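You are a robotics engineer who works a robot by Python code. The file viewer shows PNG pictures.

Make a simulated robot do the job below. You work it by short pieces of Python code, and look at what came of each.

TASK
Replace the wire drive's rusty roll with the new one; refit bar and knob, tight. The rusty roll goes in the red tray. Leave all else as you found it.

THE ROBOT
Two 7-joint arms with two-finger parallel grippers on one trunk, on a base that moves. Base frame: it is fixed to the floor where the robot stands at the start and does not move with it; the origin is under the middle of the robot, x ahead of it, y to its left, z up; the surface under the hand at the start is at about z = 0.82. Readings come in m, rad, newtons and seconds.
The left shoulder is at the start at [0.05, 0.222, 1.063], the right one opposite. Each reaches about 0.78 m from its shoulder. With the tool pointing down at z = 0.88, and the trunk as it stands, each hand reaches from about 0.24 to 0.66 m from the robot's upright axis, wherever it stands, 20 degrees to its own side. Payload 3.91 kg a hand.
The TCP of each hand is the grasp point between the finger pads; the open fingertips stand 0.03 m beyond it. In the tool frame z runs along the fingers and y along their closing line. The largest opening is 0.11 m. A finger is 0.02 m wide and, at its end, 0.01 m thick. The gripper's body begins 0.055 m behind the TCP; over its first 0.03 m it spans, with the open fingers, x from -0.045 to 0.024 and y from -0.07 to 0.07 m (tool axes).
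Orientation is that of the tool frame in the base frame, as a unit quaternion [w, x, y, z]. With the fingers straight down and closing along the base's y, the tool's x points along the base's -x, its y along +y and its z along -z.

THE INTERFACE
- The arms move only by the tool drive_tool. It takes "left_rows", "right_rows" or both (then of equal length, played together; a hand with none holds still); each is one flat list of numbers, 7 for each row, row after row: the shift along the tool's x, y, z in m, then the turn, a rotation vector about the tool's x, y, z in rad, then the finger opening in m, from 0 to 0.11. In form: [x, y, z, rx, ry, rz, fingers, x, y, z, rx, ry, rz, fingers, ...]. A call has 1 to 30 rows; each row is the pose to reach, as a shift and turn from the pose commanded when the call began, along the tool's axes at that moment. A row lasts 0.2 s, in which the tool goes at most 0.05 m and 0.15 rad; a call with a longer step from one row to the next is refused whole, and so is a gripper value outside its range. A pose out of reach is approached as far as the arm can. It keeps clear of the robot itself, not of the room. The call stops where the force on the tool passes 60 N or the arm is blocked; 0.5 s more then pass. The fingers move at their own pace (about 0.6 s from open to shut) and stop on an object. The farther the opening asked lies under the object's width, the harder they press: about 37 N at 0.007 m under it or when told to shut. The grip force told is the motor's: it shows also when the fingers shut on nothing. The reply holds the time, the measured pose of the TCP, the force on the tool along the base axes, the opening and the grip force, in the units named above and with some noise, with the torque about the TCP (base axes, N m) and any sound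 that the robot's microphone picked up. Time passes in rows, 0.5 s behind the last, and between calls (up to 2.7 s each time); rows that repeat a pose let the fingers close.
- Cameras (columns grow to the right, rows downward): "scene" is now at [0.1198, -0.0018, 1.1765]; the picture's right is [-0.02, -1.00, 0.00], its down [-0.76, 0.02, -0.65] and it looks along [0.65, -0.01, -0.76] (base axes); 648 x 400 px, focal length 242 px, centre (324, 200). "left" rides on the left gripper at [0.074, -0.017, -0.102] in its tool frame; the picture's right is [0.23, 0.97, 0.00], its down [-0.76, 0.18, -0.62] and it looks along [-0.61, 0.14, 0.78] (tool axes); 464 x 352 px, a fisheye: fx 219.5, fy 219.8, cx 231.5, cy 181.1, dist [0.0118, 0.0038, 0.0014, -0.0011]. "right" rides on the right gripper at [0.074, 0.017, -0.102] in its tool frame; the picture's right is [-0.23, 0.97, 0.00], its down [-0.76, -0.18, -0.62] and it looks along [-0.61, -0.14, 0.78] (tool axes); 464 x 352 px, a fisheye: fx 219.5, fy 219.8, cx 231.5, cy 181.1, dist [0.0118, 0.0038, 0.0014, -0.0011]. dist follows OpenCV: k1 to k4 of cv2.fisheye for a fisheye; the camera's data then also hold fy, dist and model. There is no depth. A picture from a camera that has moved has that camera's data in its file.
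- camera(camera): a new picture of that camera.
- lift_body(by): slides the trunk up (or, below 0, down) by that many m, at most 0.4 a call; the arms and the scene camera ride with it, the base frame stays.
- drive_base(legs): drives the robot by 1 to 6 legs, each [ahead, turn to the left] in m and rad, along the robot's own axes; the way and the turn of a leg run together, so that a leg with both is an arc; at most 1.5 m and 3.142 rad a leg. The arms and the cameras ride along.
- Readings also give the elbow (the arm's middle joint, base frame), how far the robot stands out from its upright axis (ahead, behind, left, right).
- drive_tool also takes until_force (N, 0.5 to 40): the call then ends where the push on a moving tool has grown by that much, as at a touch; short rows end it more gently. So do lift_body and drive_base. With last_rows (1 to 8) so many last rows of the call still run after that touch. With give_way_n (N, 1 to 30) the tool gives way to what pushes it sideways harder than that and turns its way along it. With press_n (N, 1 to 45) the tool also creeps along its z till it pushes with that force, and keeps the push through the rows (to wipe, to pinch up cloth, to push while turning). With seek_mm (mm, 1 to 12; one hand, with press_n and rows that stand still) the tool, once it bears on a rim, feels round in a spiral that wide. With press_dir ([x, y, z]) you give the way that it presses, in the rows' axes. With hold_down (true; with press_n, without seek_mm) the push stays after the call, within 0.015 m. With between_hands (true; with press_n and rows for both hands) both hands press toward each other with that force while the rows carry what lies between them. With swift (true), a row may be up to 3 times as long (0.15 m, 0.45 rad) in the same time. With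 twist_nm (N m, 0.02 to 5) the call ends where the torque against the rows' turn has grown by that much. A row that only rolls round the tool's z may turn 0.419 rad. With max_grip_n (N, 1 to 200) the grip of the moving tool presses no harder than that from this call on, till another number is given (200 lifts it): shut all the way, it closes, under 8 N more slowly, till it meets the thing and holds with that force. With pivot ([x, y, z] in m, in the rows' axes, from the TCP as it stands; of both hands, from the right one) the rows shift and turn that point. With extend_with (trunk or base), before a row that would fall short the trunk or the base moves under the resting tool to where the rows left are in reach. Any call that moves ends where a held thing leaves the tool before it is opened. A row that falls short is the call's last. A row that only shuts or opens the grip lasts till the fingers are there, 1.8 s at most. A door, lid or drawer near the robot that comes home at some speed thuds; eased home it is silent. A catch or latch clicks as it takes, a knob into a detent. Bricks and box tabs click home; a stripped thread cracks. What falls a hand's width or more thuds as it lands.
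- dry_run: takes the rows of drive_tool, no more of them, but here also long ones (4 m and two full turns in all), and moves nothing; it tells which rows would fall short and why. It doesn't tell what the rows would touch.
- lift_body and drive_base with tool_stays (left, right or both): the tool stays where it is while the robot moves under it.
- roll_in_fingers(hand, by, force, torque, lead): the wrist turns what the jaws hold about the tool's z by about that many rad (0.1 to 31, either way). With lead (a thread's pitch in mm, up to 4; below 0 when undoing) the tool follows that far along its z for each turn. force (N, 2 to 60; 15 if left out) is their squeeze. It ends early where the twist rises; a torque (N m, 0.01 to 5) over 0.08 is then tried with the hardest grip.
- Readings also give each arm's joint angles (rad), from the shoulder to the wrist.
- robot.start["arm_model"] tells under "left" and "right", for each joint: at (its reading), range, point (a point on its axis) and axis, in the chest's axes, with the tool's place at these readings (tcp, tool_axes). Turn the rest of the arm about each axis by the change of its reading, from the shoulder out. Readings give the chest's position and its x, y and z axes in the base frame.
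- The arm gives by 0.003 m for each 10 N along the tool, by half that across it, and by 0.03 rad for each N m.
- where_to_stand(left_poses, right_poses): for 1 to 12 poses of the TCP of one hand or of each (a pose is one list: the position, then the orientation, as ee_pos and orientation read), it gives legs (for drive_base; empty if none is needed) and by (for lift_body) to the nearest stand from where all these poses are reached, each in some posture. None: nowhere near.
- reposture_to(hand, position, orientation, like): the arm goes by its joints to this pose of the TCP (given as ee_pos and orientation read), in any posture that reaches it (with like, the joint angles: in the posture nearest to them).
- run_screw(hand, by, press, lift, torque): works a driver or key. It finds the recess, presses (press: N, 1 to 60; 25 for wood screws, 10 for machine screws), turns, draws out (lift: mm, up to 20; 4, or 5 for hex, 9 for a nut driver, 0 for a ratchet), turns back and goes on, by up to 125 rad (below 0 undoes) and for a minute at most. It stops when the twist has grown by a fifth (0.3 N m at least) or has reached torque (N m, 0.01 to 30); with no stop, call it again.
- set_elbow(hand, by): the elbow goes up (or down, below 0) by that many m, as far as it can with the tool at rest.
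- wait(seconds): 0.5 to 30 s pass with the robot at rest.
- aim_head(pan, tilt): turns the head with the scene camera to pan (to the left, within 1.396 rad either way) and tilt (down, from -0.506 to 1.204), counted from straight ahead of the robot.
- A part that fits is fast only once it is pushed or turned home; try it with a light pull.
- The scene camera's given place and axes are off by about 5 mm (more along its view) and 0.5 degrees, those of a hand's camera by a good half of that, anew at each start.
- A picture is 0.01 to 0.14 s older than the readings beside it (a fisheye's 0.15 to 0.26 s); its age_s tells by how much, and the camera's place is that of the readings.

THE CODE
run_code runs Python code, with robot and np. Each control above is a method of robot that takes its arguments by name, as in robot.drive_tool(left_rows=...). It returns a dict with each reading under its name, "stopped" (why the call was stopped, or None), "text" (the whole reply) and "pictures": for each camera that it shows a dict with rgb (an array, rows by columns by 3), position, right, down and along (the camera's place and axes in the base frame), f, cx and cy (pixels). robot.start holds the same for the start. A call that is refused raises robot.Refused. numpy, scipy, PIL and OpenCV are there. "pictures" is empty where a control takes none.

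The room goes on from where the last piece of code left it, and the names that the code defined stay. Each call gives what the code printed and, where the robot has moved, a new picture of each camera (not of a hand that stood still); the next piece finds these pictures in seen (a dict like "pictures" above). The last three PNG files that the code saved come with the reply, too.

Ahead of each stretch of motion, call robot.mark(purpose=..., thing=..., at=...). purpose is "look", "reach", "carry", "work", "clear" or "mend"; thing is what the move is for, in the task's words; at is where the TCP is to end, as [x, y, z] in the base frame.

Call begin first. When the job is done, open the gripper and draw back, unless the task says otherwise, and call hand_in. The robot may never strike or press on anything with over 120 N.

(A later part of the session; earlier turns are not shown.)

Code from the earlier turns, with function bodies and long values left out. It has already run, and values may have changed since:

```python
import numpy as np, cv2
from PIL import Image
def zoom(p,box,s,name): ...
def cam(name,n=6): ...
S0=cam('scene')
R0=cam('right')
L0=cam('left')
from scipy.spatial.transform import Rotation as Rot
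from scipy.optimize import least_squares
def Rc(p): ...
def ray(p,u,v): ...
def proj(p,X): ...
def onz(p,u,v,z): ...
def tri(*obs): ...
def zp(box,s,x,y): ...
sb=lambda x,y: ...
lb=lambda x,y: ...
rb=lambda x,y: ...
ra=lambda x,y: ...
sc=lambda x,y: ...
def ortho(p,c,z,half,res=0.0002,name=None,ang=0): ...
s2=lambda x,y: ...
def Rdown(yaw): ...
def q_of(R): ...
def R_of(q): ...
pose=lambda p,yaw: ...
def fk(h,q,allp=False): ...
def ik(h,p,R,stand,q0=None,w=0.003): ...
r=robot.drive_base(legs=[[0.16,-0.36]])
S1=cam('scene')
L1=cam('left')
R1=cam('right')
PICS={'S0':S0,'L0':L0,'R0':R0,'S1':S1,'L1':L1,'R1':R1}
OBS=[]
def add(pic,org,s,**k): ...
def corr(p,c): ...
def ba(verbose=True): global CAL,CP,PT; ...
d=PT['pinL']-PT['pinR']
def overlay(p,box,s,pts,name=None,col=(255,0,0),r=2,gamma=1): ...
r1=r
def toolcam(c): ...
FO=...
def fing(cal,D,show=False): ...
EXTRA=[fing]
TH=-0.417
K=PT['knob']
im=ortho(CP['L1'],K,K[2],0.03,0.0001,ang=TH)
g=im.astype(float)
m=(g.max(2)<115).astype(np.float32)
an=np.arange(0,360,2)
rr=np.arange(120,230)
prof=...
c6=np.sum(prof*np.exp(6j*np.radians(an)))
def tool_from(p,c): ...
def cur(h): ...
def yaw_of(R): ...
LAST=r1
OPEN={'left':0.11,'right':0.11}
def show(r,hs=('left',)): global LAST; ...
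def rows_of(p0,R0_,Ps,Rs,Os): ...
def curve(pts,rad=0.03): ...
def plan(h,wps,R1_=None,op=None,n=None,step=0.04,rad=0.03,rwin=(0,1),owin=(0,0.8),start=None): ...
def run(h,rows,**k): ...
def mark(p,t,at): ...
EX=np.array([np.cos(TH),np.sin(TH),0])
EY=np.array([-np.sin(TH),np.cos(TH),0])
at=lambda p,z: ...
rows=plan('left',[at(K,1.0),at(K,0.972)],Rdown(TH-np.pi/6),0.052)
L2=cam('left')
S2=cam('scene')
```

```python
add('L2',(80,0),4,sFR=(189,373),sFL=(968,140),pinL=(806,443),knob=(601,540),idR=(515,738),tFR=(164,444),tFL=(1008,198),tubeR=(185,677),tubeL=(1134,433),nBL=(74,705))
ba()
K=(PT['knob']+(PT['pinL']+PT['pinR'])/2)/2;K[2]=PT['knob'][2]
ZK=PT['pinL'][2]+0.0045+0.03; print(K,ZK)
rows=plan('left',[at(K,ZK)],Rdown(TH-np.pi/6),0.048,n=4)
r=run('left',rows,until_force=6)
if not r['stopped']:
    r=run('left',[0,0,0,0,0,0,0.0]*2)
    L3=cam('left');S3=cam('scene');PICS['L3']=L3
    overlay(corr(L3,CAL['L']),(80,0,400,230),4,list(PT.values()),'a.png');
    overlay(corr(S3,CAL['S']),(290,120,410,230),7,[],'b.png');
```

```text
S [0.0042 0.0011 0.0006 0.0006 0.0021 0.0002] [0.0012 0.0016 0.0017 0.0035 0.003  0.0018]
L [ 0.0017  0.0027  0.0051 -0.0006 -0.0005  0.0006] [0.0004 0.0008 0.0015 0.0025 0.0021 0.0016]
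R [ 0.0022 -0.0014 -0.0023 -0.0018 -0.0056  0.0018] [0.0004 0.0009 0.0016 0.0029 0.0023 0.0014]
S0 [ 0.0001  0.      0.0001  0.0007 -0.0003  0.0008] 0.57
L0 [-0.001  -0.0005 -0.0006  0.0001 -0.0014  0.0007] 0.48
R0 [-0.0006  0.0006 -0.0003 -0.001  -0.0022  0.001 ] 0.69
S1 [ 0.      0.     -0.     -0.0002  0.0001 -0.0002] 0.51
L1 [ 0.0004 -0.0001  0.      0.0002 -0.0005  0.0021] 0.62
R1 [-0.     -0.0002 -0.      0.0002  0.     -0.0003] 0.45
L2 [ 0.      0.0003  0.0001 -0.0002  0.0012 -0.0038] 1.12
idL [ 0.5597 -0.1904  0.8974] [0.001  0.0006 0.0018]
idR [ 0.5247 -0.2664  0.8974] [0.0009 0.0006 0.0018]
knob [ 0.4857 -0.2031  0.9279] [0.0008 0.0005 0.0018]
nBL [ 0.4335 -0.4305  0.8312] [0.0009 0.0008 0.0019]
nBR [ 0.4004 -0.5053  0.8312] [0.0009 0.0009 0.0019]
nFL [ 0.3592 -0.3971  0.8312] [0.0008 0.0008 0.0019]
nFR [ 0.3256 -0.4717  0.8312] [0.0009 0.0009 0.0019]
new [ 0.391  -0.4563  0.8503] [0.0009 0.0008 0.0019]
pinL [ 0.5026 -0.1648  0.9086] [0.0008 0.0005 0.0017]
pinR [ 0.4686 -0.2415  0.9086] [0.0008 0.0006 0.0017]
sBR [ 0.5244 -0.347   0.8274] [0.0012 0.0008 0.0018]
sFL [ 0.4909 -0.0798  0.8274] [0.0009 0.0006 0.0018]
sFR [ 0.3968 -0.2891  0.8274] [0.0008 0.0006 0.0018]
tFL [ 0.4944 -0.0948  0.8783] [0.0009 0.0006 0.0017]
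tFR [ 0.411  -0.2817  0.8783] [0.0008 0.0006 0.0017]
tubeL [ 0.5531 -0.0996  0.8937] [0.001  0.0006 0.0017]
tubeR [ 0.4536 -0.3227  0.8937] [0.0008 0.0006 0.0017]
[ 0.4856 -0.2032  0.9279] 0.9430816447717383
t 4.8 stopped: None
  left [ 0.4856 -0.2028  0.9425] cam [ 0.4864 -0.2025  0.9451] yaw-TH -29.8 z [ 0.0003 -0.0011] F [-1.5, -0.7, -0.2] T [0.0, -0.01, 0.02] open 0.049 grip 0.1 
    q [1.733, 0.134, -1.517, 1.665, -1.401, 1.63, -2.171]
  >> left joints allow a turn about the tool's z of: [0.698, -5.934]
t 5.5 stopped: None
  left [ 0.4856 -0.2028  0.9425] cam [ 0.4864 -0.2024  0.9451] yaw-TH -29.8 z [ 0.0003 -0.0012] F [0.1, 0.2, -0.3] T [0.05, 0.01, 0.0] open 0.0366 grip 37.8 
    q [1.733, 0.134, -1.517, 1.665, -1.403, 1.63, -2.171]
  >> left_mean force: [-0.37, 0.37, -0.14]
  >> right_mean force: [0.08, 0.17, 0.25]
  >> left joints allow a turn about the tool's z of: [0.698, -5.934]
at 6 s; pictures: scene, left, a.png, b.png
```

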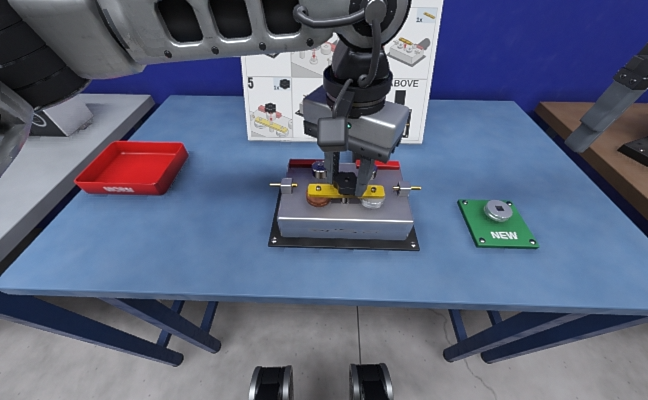

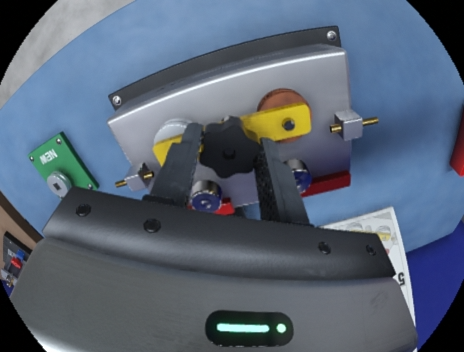

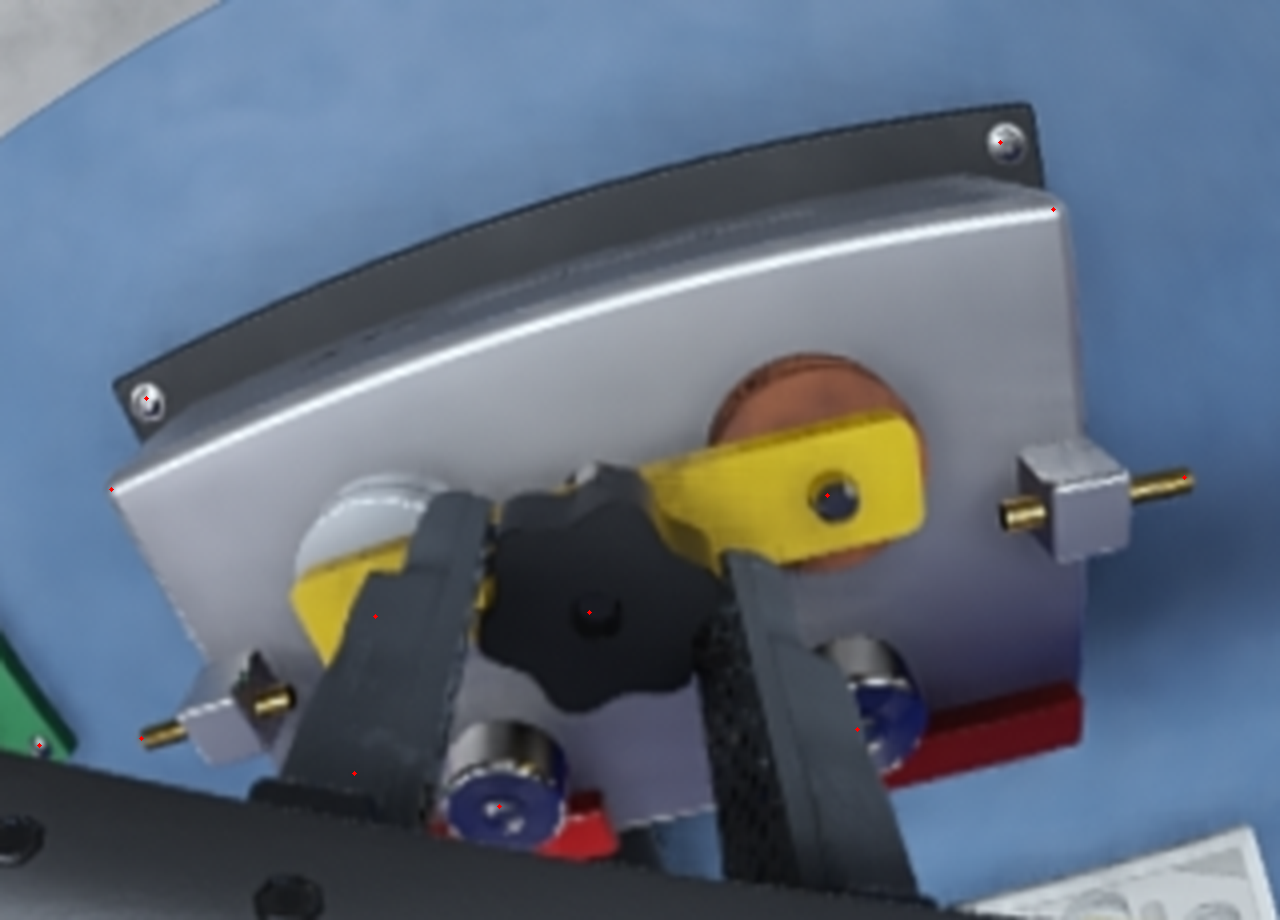

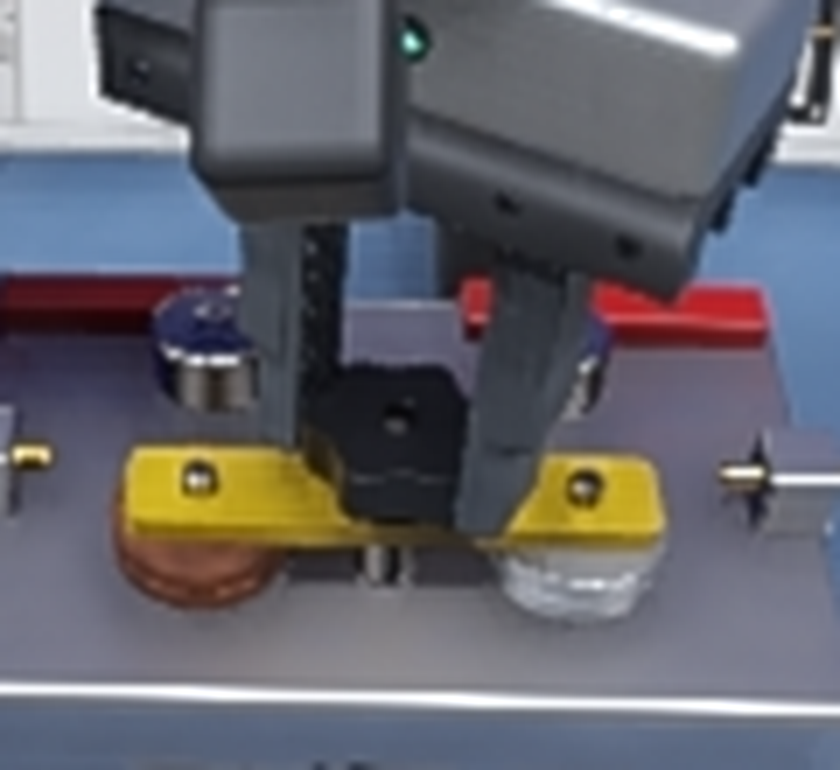

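```python
add('L3',(80,0),4,sFR=(148,401),sFL=(1006,143),pinL=(833,498),knob=(596,613),idR=(504,811),tFR=(111,490),tFL=(1058,212),tubeR=(143,741),tubeL=(1191,479),nBL=(39,746))
CHS=[r1,r]
def meas(h,r):
    ch=np.mean([x['chest position'] for x in CHS],0); ch[2]=r['chest position'][2] if abs(r['chest position'][2]-ch[2])>0.003 else ch[2]
    B=Rot.from_matrix(np.mean([x['chest axes'] for x in CHS],0).T)
    P,M=fk(h,r[h+'_joint angles']); return ch+B.apply(P),B*Rot.from_matrix(M)
def show(r,hs=('left',)):
    global LAST; LAST=r; CHS.append(r)
    print('t',r['time'],'stopped:',r['stopped'],'chest',r['chest position'])
    for h in hs:
        p,R=cur(h); pf,Rf=meas(h,r)
        print(' ',h,np.array(r[h+'_ee_pos']),'cam',p,'fk',pf,'yaw-TH %.1f %.1f'%(np.degrees(yaw_of(R)-TH),np.degrees(yaw_of(Rf)-TH)),'z',R.apply([0,0,1])[:2],Rf.apply([0,0,1])[:2],'\n    F',r[h+'_wrist_force'],'T',r[h+'_wrist_torque'],'open',r[h+'_opening'],'grip',r[h+'_grip_force'],'q',r[h+'_joint angles'])
    known=set(r1.keys())
    for l in r['text'].split('\n'):
        if l.split(':')[0] not in known: print('  >>',l)
show(r)
mark('work','knob',at(K,ZK+0.005))
def stroke(ang,dz,op,pre=(0.12,0.3)):
    a=list(np.cumsum(pre)); rest=abs(ang)-a[-1]-0.2; n=int(np.ceil(rest/0.41)); a+=list(a[-1]+rest*np.arange(1,n+1)/n)+[abs(ang)]
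    return [float(v) for x in a for v in (0,0,dz*x/abs(ang),0,0,np.sign(ang)*x,op)]
rows=stroke(-4*np.pi/3,-0.001,0.0,pre=(0.06,0.14,0.28))
print(robot.dry_run(left_rows=rows)['text'])
r=run('left',rows,twist_nm=2.5)
L4=cam('left');S4=cam('scene');PICS['L4']=L4
overlay(corr(L4,CAL['L']),(80,0,400,230),4,list(PT.values()),'a.png');
overlay(corr(S4,CAL['S']),(290,120,410,230),7,[],'b.png');
```

```text
t 5.5 stopped: None chest [0.1554, -0.0277, 1.0633]
  left [ 0.4856 -0.2028  0.9425] cam [ 0.4864 -0.2024  0.9451] fk [ 0.4867 -0.2025  0.9429] yaw-TH -29.8 -29.7 z [ 0.0003 -0.0012] [-0.0005  0.0002] 
    F [0.1, 0.2, -0.3] T [0.05, 0.01, 0.0] open 0.0366 grip 37.8 q [1.733, 0.134, -1.517, 1.665, -1.403, 1.63, -2.171]
  >> left_mean force: [-0.37, 0.37, -0.14]
  >> right_mean force: [0.08, 0.17, 0.25]
  >> left joints allow a turn about the tool's z of: [0.698, -5.934]
every row is in reach
t 8.5 stopped: None chest [0.1558, -0.0276, 1.0626]
  left [ 0.4871 -0.2025  0.9444] cam [ 0.4845 -0.2027  0.9445] fk [ 0.4868 -0.2028  0.9453] yaw-TH -149.4 -149.5 z [-0.0003 -0.001 ] [0.0006 0.0003] 
    F [-0.1, 0.3, 0.6] T [-0.01, -0.01, -0.04] open 0.0366 grip 37.3 q [2.039, 0.101, -1.836, 1.662, -1.114, 1.339, 1.925]
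  >> left joints allow a turn about the tool's z of: [4.887, -1.745]
at 8 s; pictures: scene, left, a.png, b.png
```

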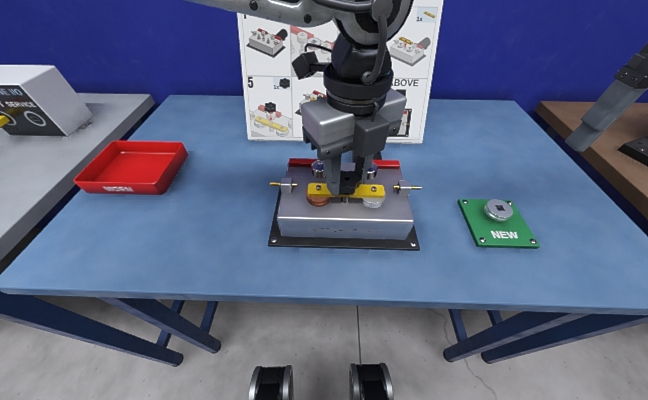

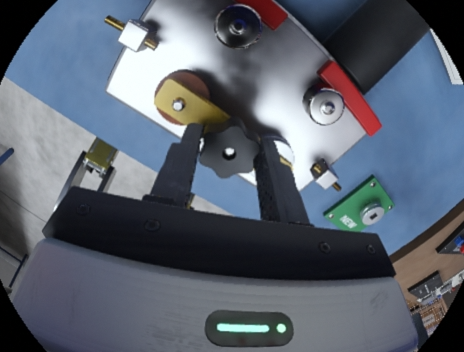

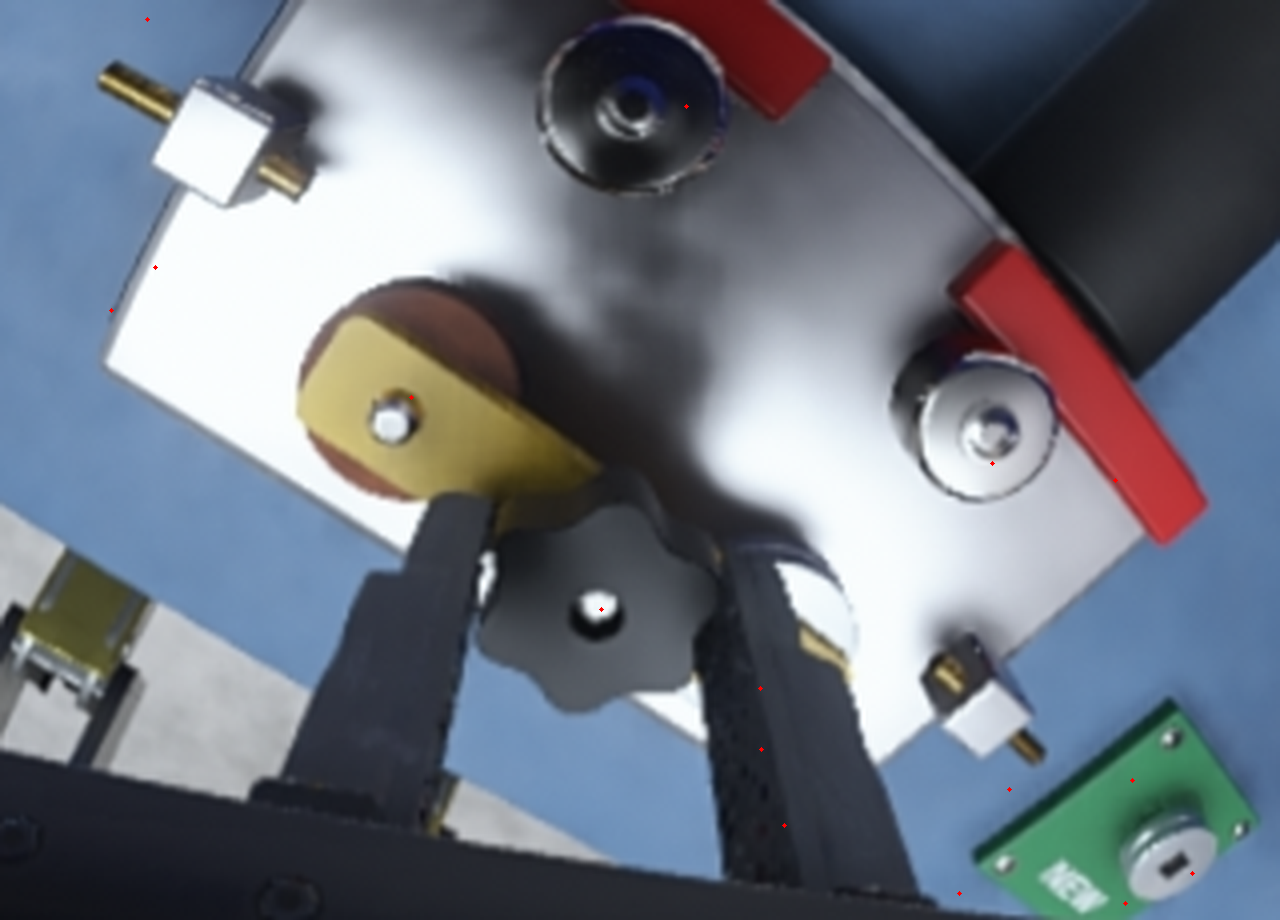

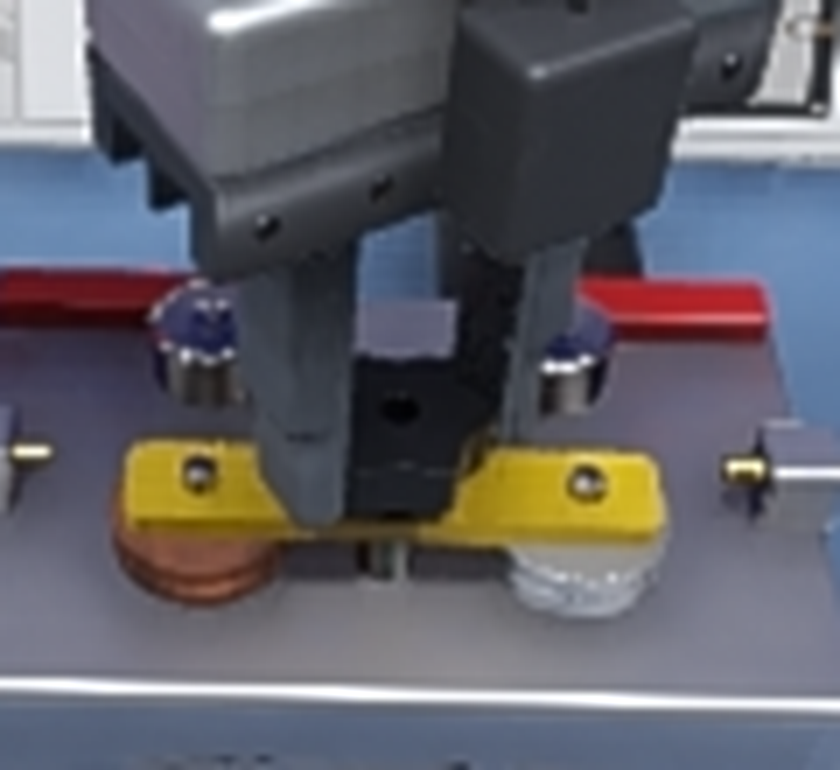

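```python
print(L4['age_s'],seen['left']['age_s'],L4['position'],seen['left']['position'],L4['right'],seen['left']['right'])
L4b=cam('left'); print(L4b['age_s'],L4b['position'],L4b['right'])
overlay(corr(L4b,CAL['L']),(80,0,400,230),4,list(PT.values()),'a.png');
```

```text
0.206 0.206 [ 0.5561 -0.1771  1.0465] [ 0.5561 -0.1771  1.0465] [ 0.3381 -0.9411  0.0008] [ 0.3381 -0.9411  0.0008]
0.206 [ 0.5561 -0.1771  1.0465] [ 0.3381 -0.9411  0.0008]
at 8 s; pictures: a.png
```

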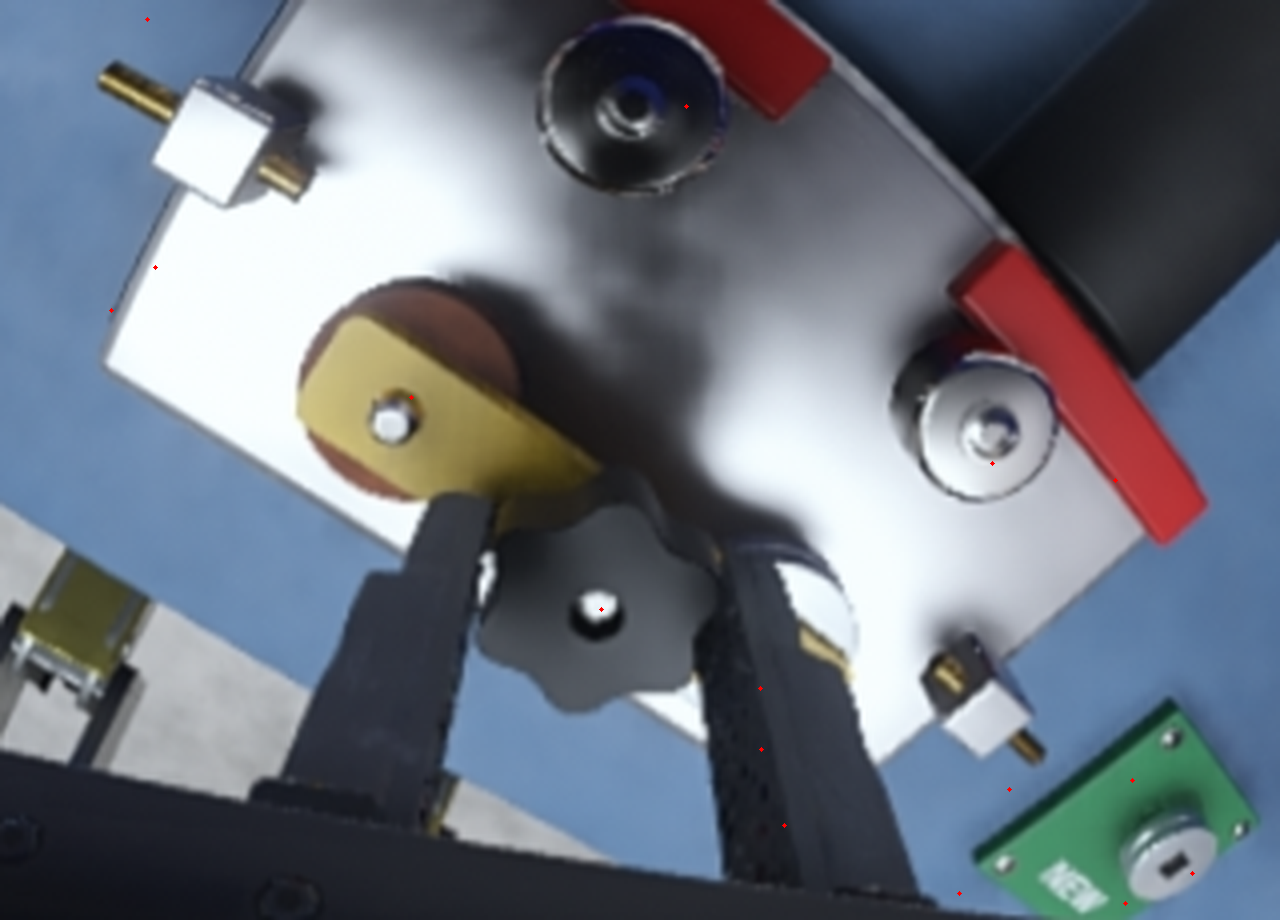

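```python
def cam(name,n=1): return robot.camera(camera=name)['pictures'][name]
def ramp(A):
    n=int(np.ceil((A-0.45)/0.417)); return list(0.25+(A-0.45)*np.arange(0,n+1)/n)+[A]
def undo_cycle(down,up,A=4*np.pi/3):
    rows=[0,0,0,0,0,0,0.049]
    for a in ramp(A): rows+=[0,0,down*a/A,0,0,a,0.049]
    rows+=[0,0,down,0,0,A,0.0]
    for a in ramp(A): rows+=[0,0,down-up*a/A,0,0,A-a,0.0]
    return [float(x) for x in rows]
def looks(box=(160,90,300,200),s=7):
    global Lx,Sx
    Lx=cam('left');Sx=cam('scene')
    overlay(corr(Lx,CAL['L']),box,s,[],'a.png',gamma=0.8);overlay(corr(Sx,CAL['S']),(295,150,400,220),9,[],'b.png',gamma=0.8)
r=run('left',undo_cycle(0,0.0021)); looks()
```

```text
t 14.5 stopped: None chest [0.1568, -0.0282, 1.0642]
  left [ 0.4864 -0.2041  0.9451] cam [ 0.4857 -0.2034  0.9459] fk [ 0.4872 -0.2026  0.9455] yaw-TH -149.5 -149.5 z [ 0.0021 -0.0009] [0.0033 0.0014] 
    F [-0.1, 0.1, -3.5] T [0.03, 0.02, -0.05] open 0.0366 grip 36.8 q [2.03, 0.103, -1.826, 1.663, -1.126, 1.349, 1.932]
  >> left joints allow a turn about the tool's z of: [4.887, -1.745]
at 14 s; pictures: scene, a.png, b.png
```

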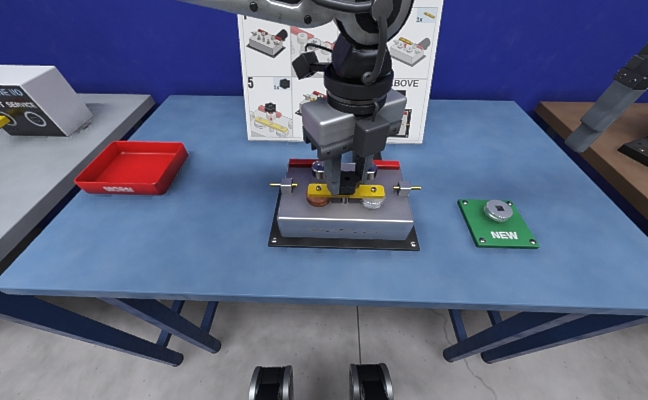

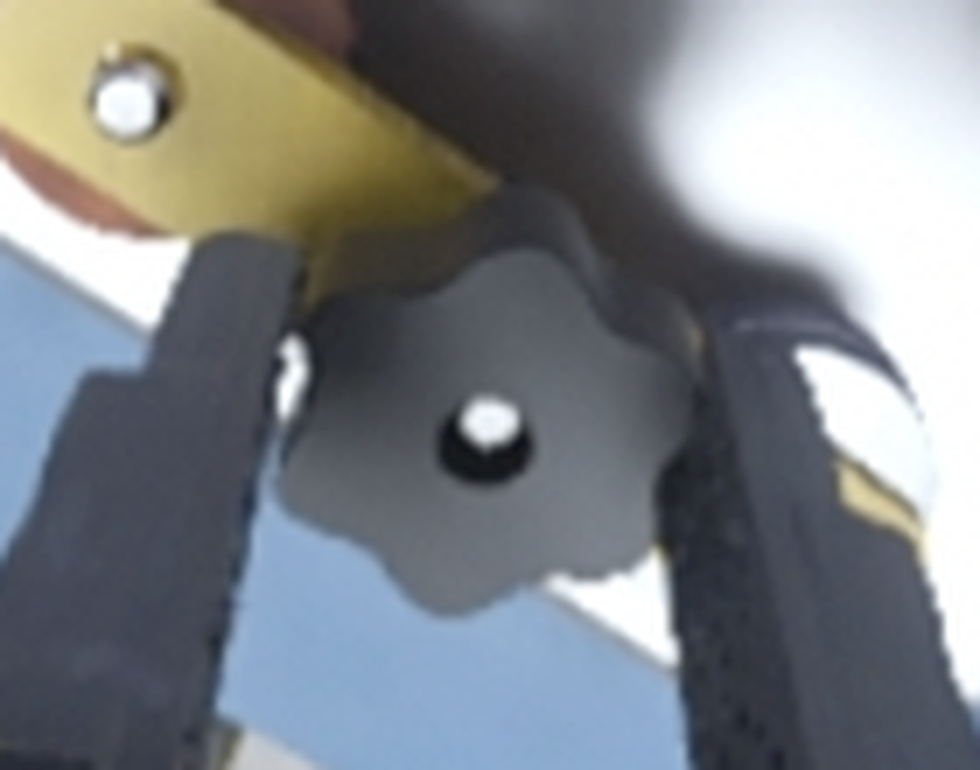

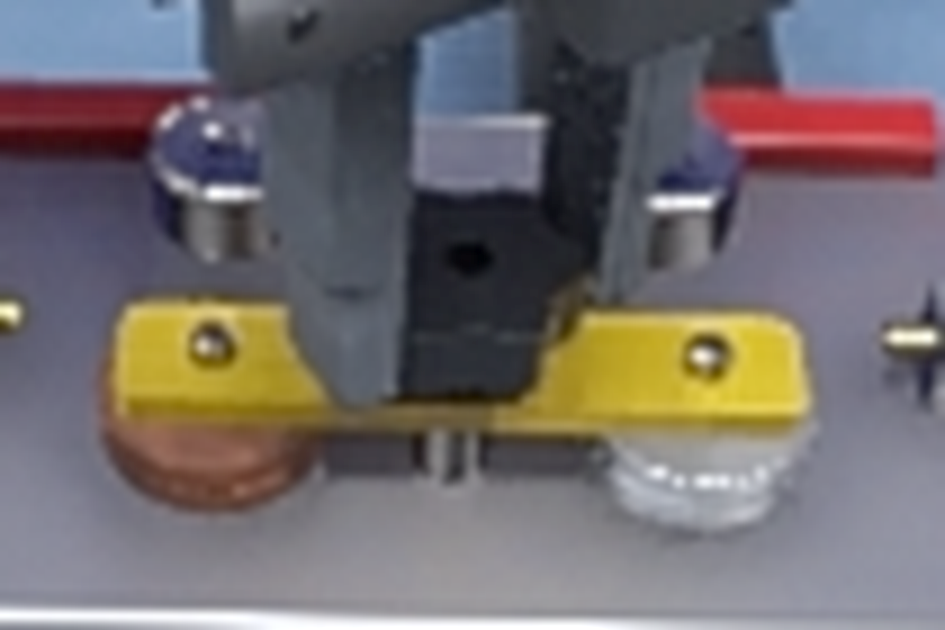

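```python
NST=2
for i in range(4):
    r=run('left',undo_cycle(0.0011,0.0021)); NST+=1
    if r['stopped'] or r['left_wrist_force'][2]>-2.0: break
print(NST); looks()
```

```text
t 20.5 stopped: None chest [0.1557, -0.0277, 1.0626]
  left [ 0.4869 -0.2016  0.9463] cam [ 0.4851 -0.202   0.9472] fk [ 0.4863 -0.2033  0.9475] yaw-TH -149.4 -149.6 z [-0.001   0.0041] [-0.0004  0.0022] 
    F [-1.9, 1.8, -2.2] T [0.03, -0.05, -0.03] open 0.0366 grip 37.4 q [2.032, 0.101, -1.822, 1.658, -1.119, 1.354, 1.927]
  >> left joints allow a turn about the tool's z of: [4.887, -1.745]
t 27.0 stopped: None chest [0.1559, -0.0279, 1.063]
  left [ 0.4866 -0.2034  0.9468] cam [ 0.4856 -0.2035  0.9467] fk [ 0.4871 -0.2029  0.9485] yaw-TH -149.7 -149.7 z [-0.001  0.001] [-0.0002  0.0008] 
    F [0.3, 0.0, -2.4] T [0.0, -0.02, 0.07] open 0.0366 grip 37.2 q [2.025, 0.106, -1.812, 1.658, -1.127, 1.363, 1.927]
  >> left joints allow a turn about the tool's z of: [4.887, -1.745]
t 33.0 stopped: None chest [0.1559, -0.0278, 1.0623]
  left [ 0.4869 -0.2032  0.9493] cam [ 0.4864 -0.202   0.9497] fk [ 0.487  -0.2025  0.9506] yaw-TH -149.8 -149.9 z [-0.0005  0.0034] [-0.0011  0.0039] 
    F [-1.1, 0.4, -1.3] T [-0.01, 0.0, -0.04] open 0.0366 grip 36.7 q [2.019, 0.108, -1.799, 1.655, -1.131, 1.379, 1.925]
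  >> left joints allow a turn about the tool's z of: [4.887, -1.745]
5
at 33 s; pictures: scene, left, a.png, b.png
```

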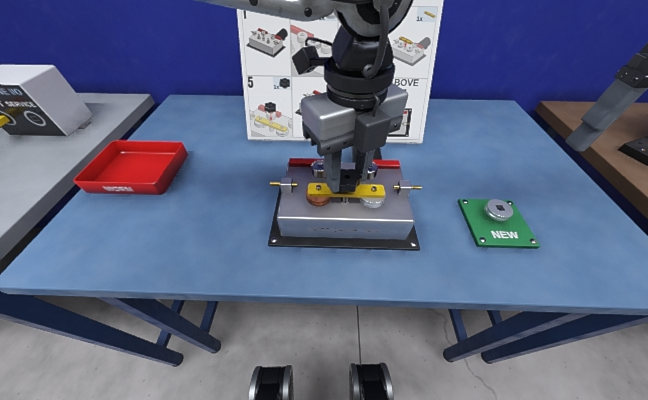

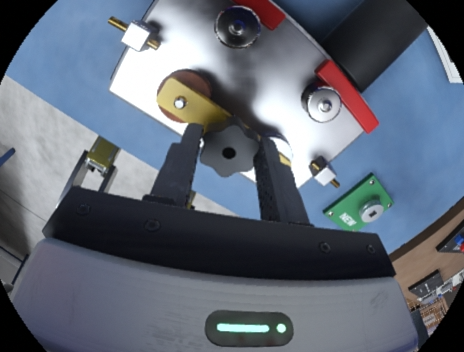

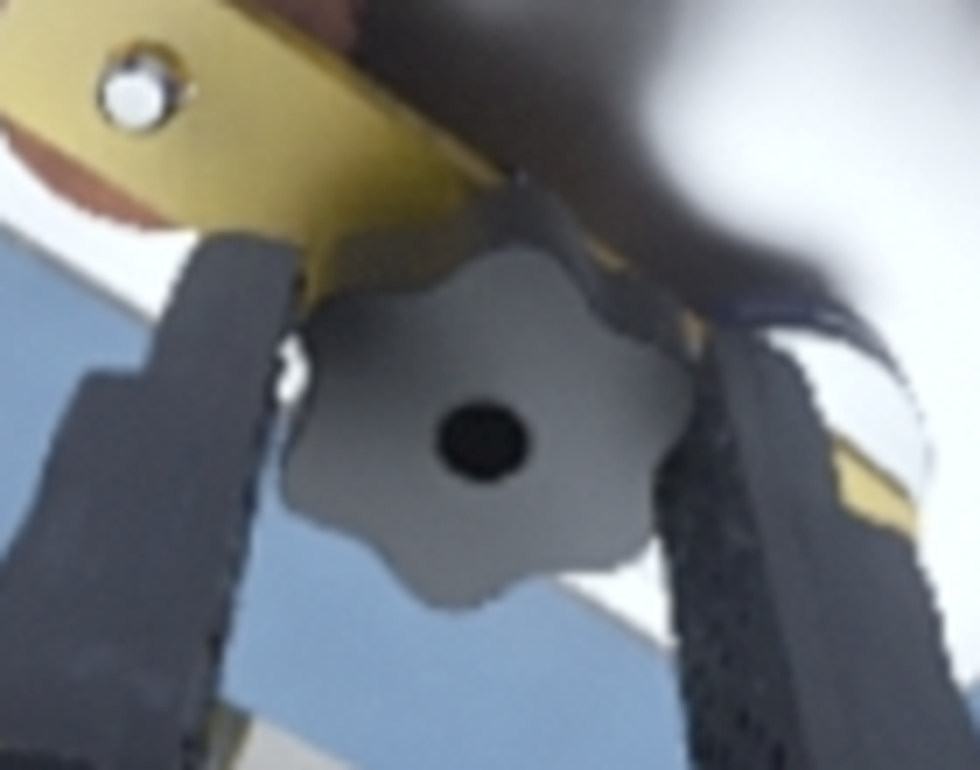

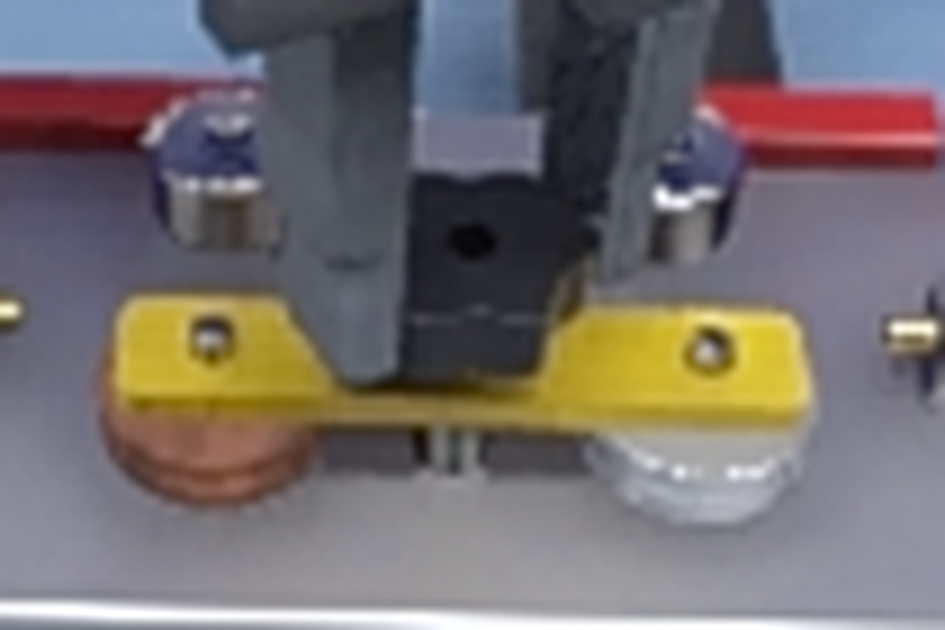

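```python
rows=[v for z in (0.002,0.004,0.008,0.013,0.018) for v in (0,0,-z,0,0,0,0.0)]
r=run('left',rows,until_force=4); looks()
```

```text
t 34.0 stopped: stopped in row 2 (left hand): the force on the tool changed by as much as was asked; the commanded pose now lies on the row's line, as far along as the tool got chest [0.1561, -0.0279, 1.0624]
  left [ 0.4869 -0.2031  0.9493] cam [ 0.4864 -0.202   0.9497] fk [ 0.4871 -0.2029  0.9504] yaw-TH -149.8 -149.8 z [0.0005 0.0023] [0.0002 0.002 ] 
    F [2.8, -0.7, -0.2] T [0.02, -0.04, 0.03] open 0.0366 grip 37.4 q [2.019, 0.108, -1.799, 1.656, -1.133, 1.377, 1.929]
  >> left joints allow a turn about the tool's z of: [4.887, -1.745]
  >> stopped in row 2 (left hand): the force on the tool changed by as much as was asked; the commanded pose now lies on the row's line, as far along as the tool got
at 34 s; pictures: scene, a.png, b.png
```

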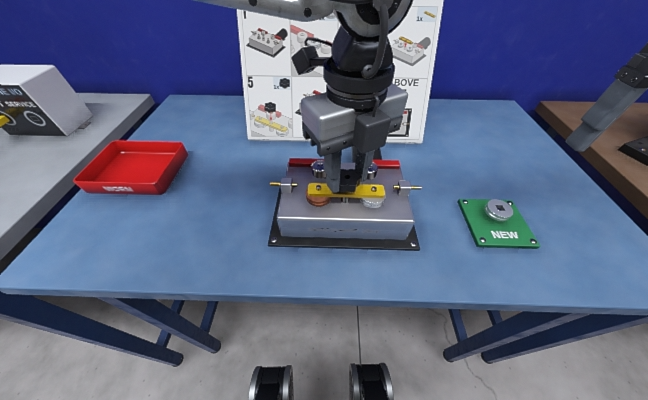

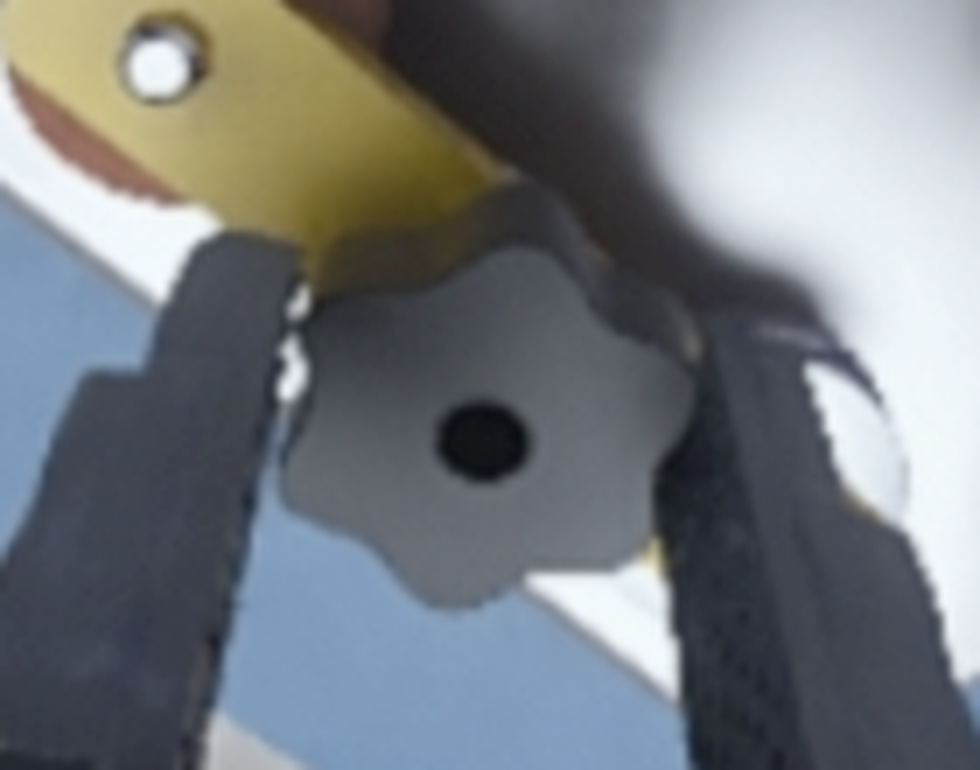

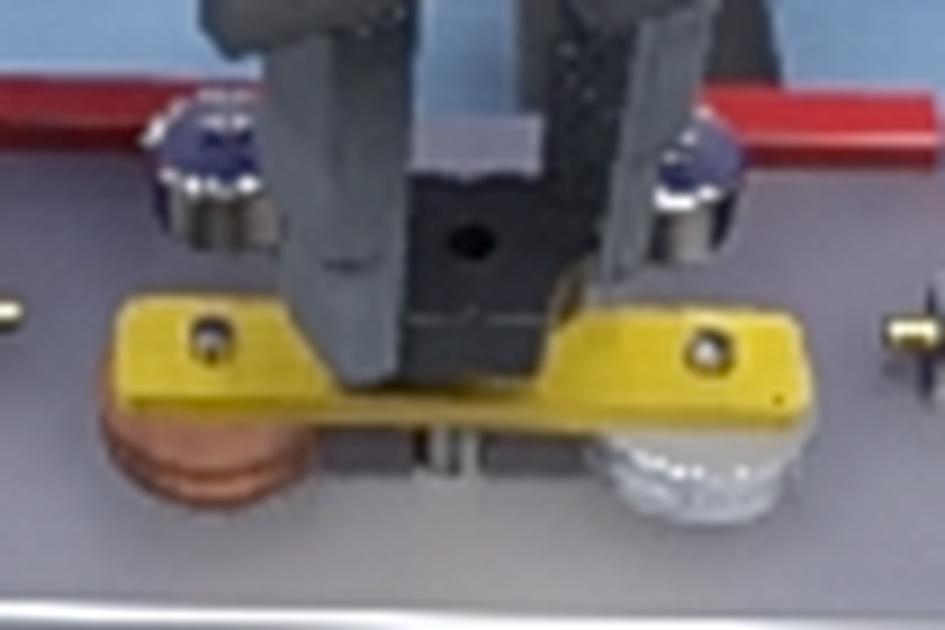

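```python
L4=Lx;PICS['L4']=L4
overlay(corr(L4,CAL['L']),(80,0,400,230),4,list(PT.values()),'c.png');
for i in range(5):
    r=run('left',undo_cycle(0.0005 if i==0 else 0.0019,0.0028)); NST+=1
    if r['stopped'] or r['left_wrist_force'][2]>-2.0: break
print(NST); looks()
```

```text
t 40.2 stopped: None chest [0.156, -0.0278, 1.0623]
  left [ 0.4869 -0.2025  0.952 ] cam [ 0.4852 -0.2034  0.9511] fk [ 0.4865 -0.2024  0.9527] yaw-TH -149.3 -149.3 z [0.0062 0.0007] [0.0042 0.0008] 
    F [2.5, -0.9, 0.3] T [-0.02, -0.09, -0.01] open 0.0366 grip 37.0 q [2.023, 0.11, -1.794, 1.66, -1.134, 1.381, 1.941]
  >> left joints allow a turn about the tool's z of: [4.887, -1.745]
6
at 40 s; pictures: scene, c.png, a.png, b.png
```

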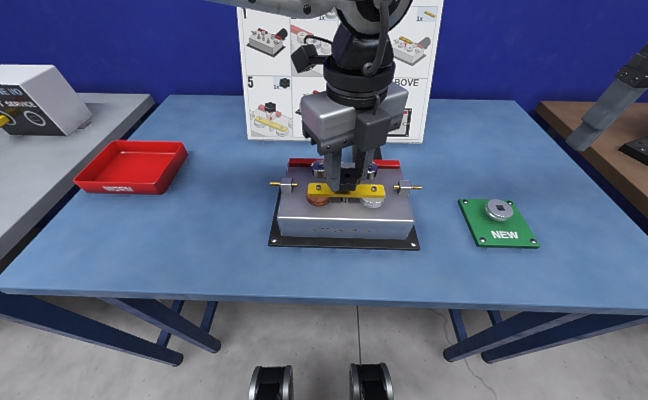

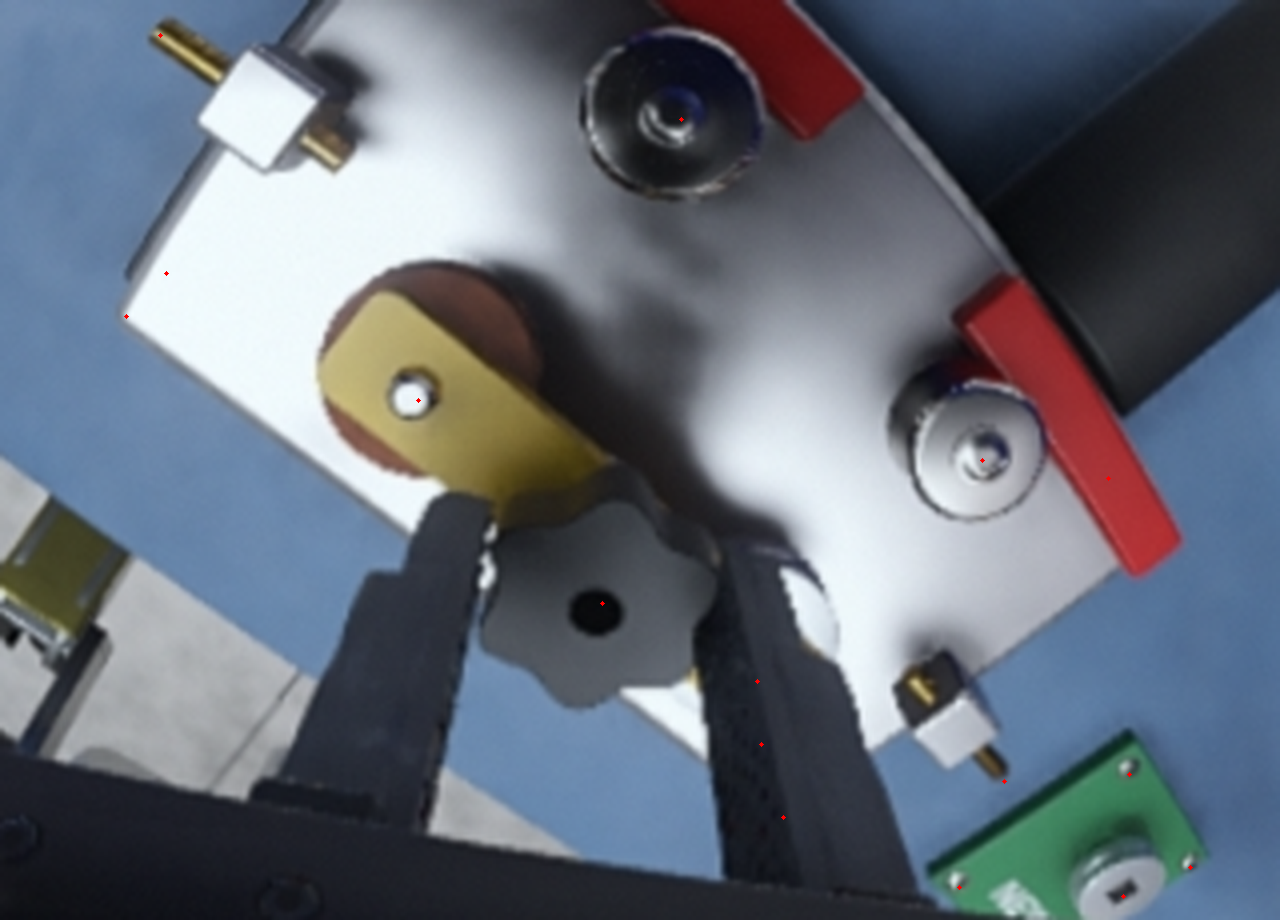

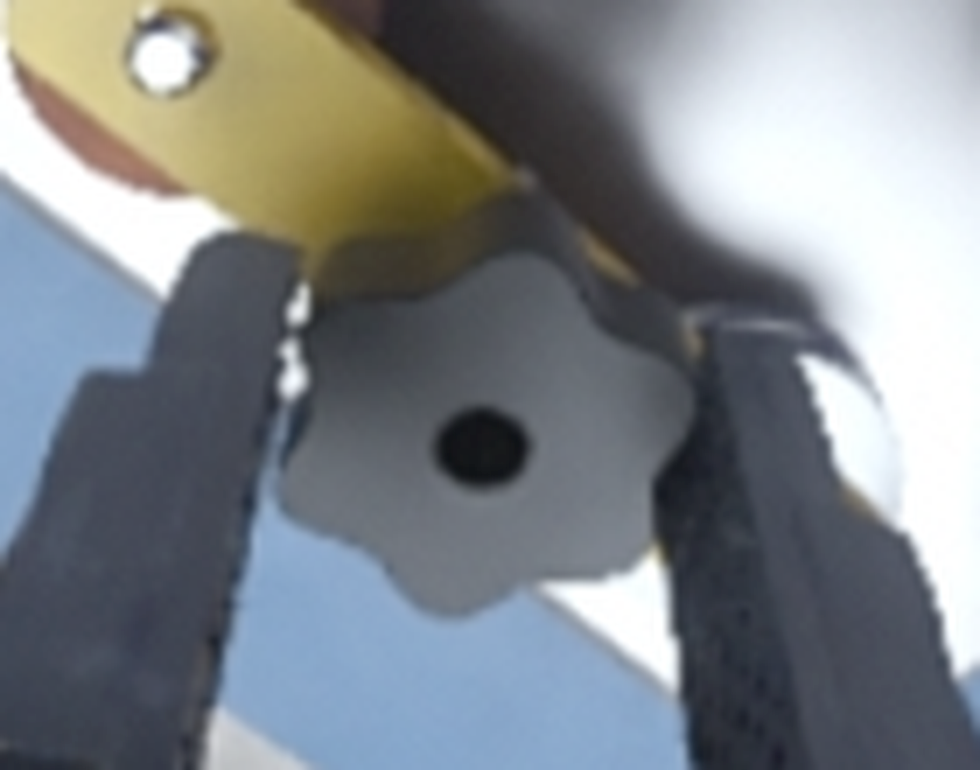

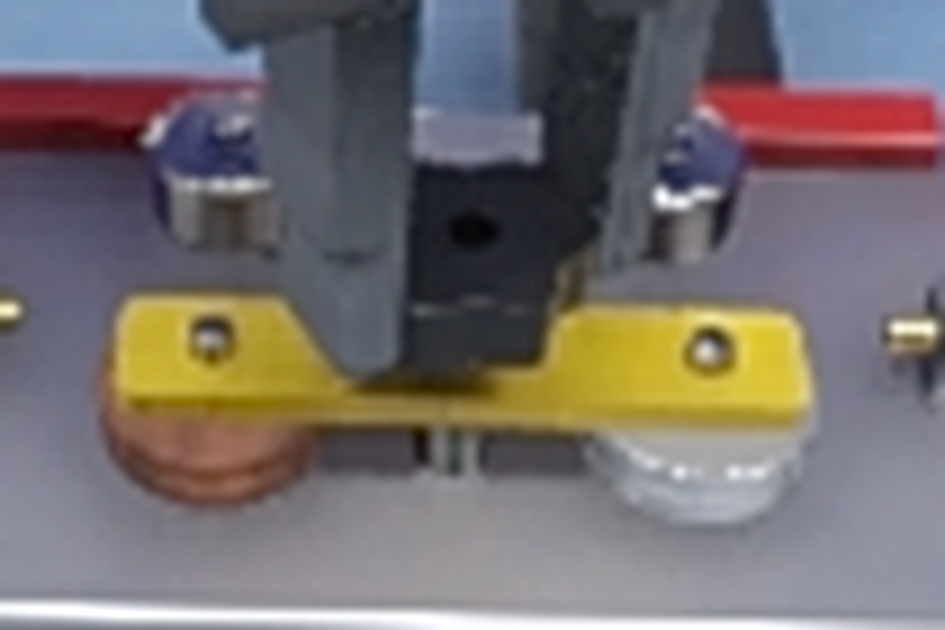

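```python
add('L4',(80,0),4,pinL=(413,395),idL=(672,116),idR=(981,455),tFL=(122,317),tubeL=(158,30),tubeR=(1000,774),nBL=(1128,767),nBR=(1190,862),nFL=(957,881),new=(1122,891))
KP=at(K+0.21*EY-0.05*EX,0.8545)
mark('carry','knob',KP)
p0,R0_=cur('left')
rows=rows_of(p0,R0_,[p0+[0.0003,-0.0001,z] for z in (0.003,0.008,0.013,0.018)],[R0_]*4,[0.0]*4)
r=run('left',rows,until_force=6)
if not r['stopped']:
    Sk=cam('scene'); Lk=cam('left')
    rows=plan('left',[at(K,0.995),at(KP,0.995),at(KP,0.866)],Rdown(TH+np.radians(150)),rad=0.06,rwin=(0.1,0.9))
    print(robot.dry_run(left_rows=rows)['text'])
    r=run('left',rows); looks()
    overlay(Sk,(295,150,400,220),9,[],'c.png',gamma=0.7)
```

```text
t 42.0 stopped: None chest [0.1558, -0.0279, 1.0622]
  left [ 0.4854 -0.2036  0.9673] cam [ 0.4849 -0.2045  0.9688] fk [ 0.4863 -0.2034  0.97  ] yaw-TH -149.6 -149.6 z [0.0008 0.0018] [0.0021 0.0012] 
    F [-0.1, 0.5, -0.5] T [-0.01, 0.03, 0.0] open 0.0366 grip 36.8 q [2.046, 0.11, -1.768, 1.637, -1.105, 1.417, 1.922]
  >> left joints allow a turn about the tool's z of: [4.887, -1.571]
every row is in reach
t 45.1 stopped: None chest [0.1558, -0.0277, 1.0621]
  left [0.5276 0.0101 0.8667] cam [0.5274 0.0108 0.8671] fk [0.5281 0.0108 0.8677] yaw-TH 150.0 149.9 z [-0.0004 -0.0005] [-0.0004 -0.0008] 
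    F [1.3, -0.2, 0.9] T [0.01, -0.02, 0.01] open 0.0366 grip 37.1 q [1.792, 0.892, -1.836, 2.25, -1.52, 1.412, 0.759]
  >> left joints allow a turn about the tool's z of: [3.665, -2.269]
at 45 s; pictures: scene, left, a.png, b.png, c.png
```

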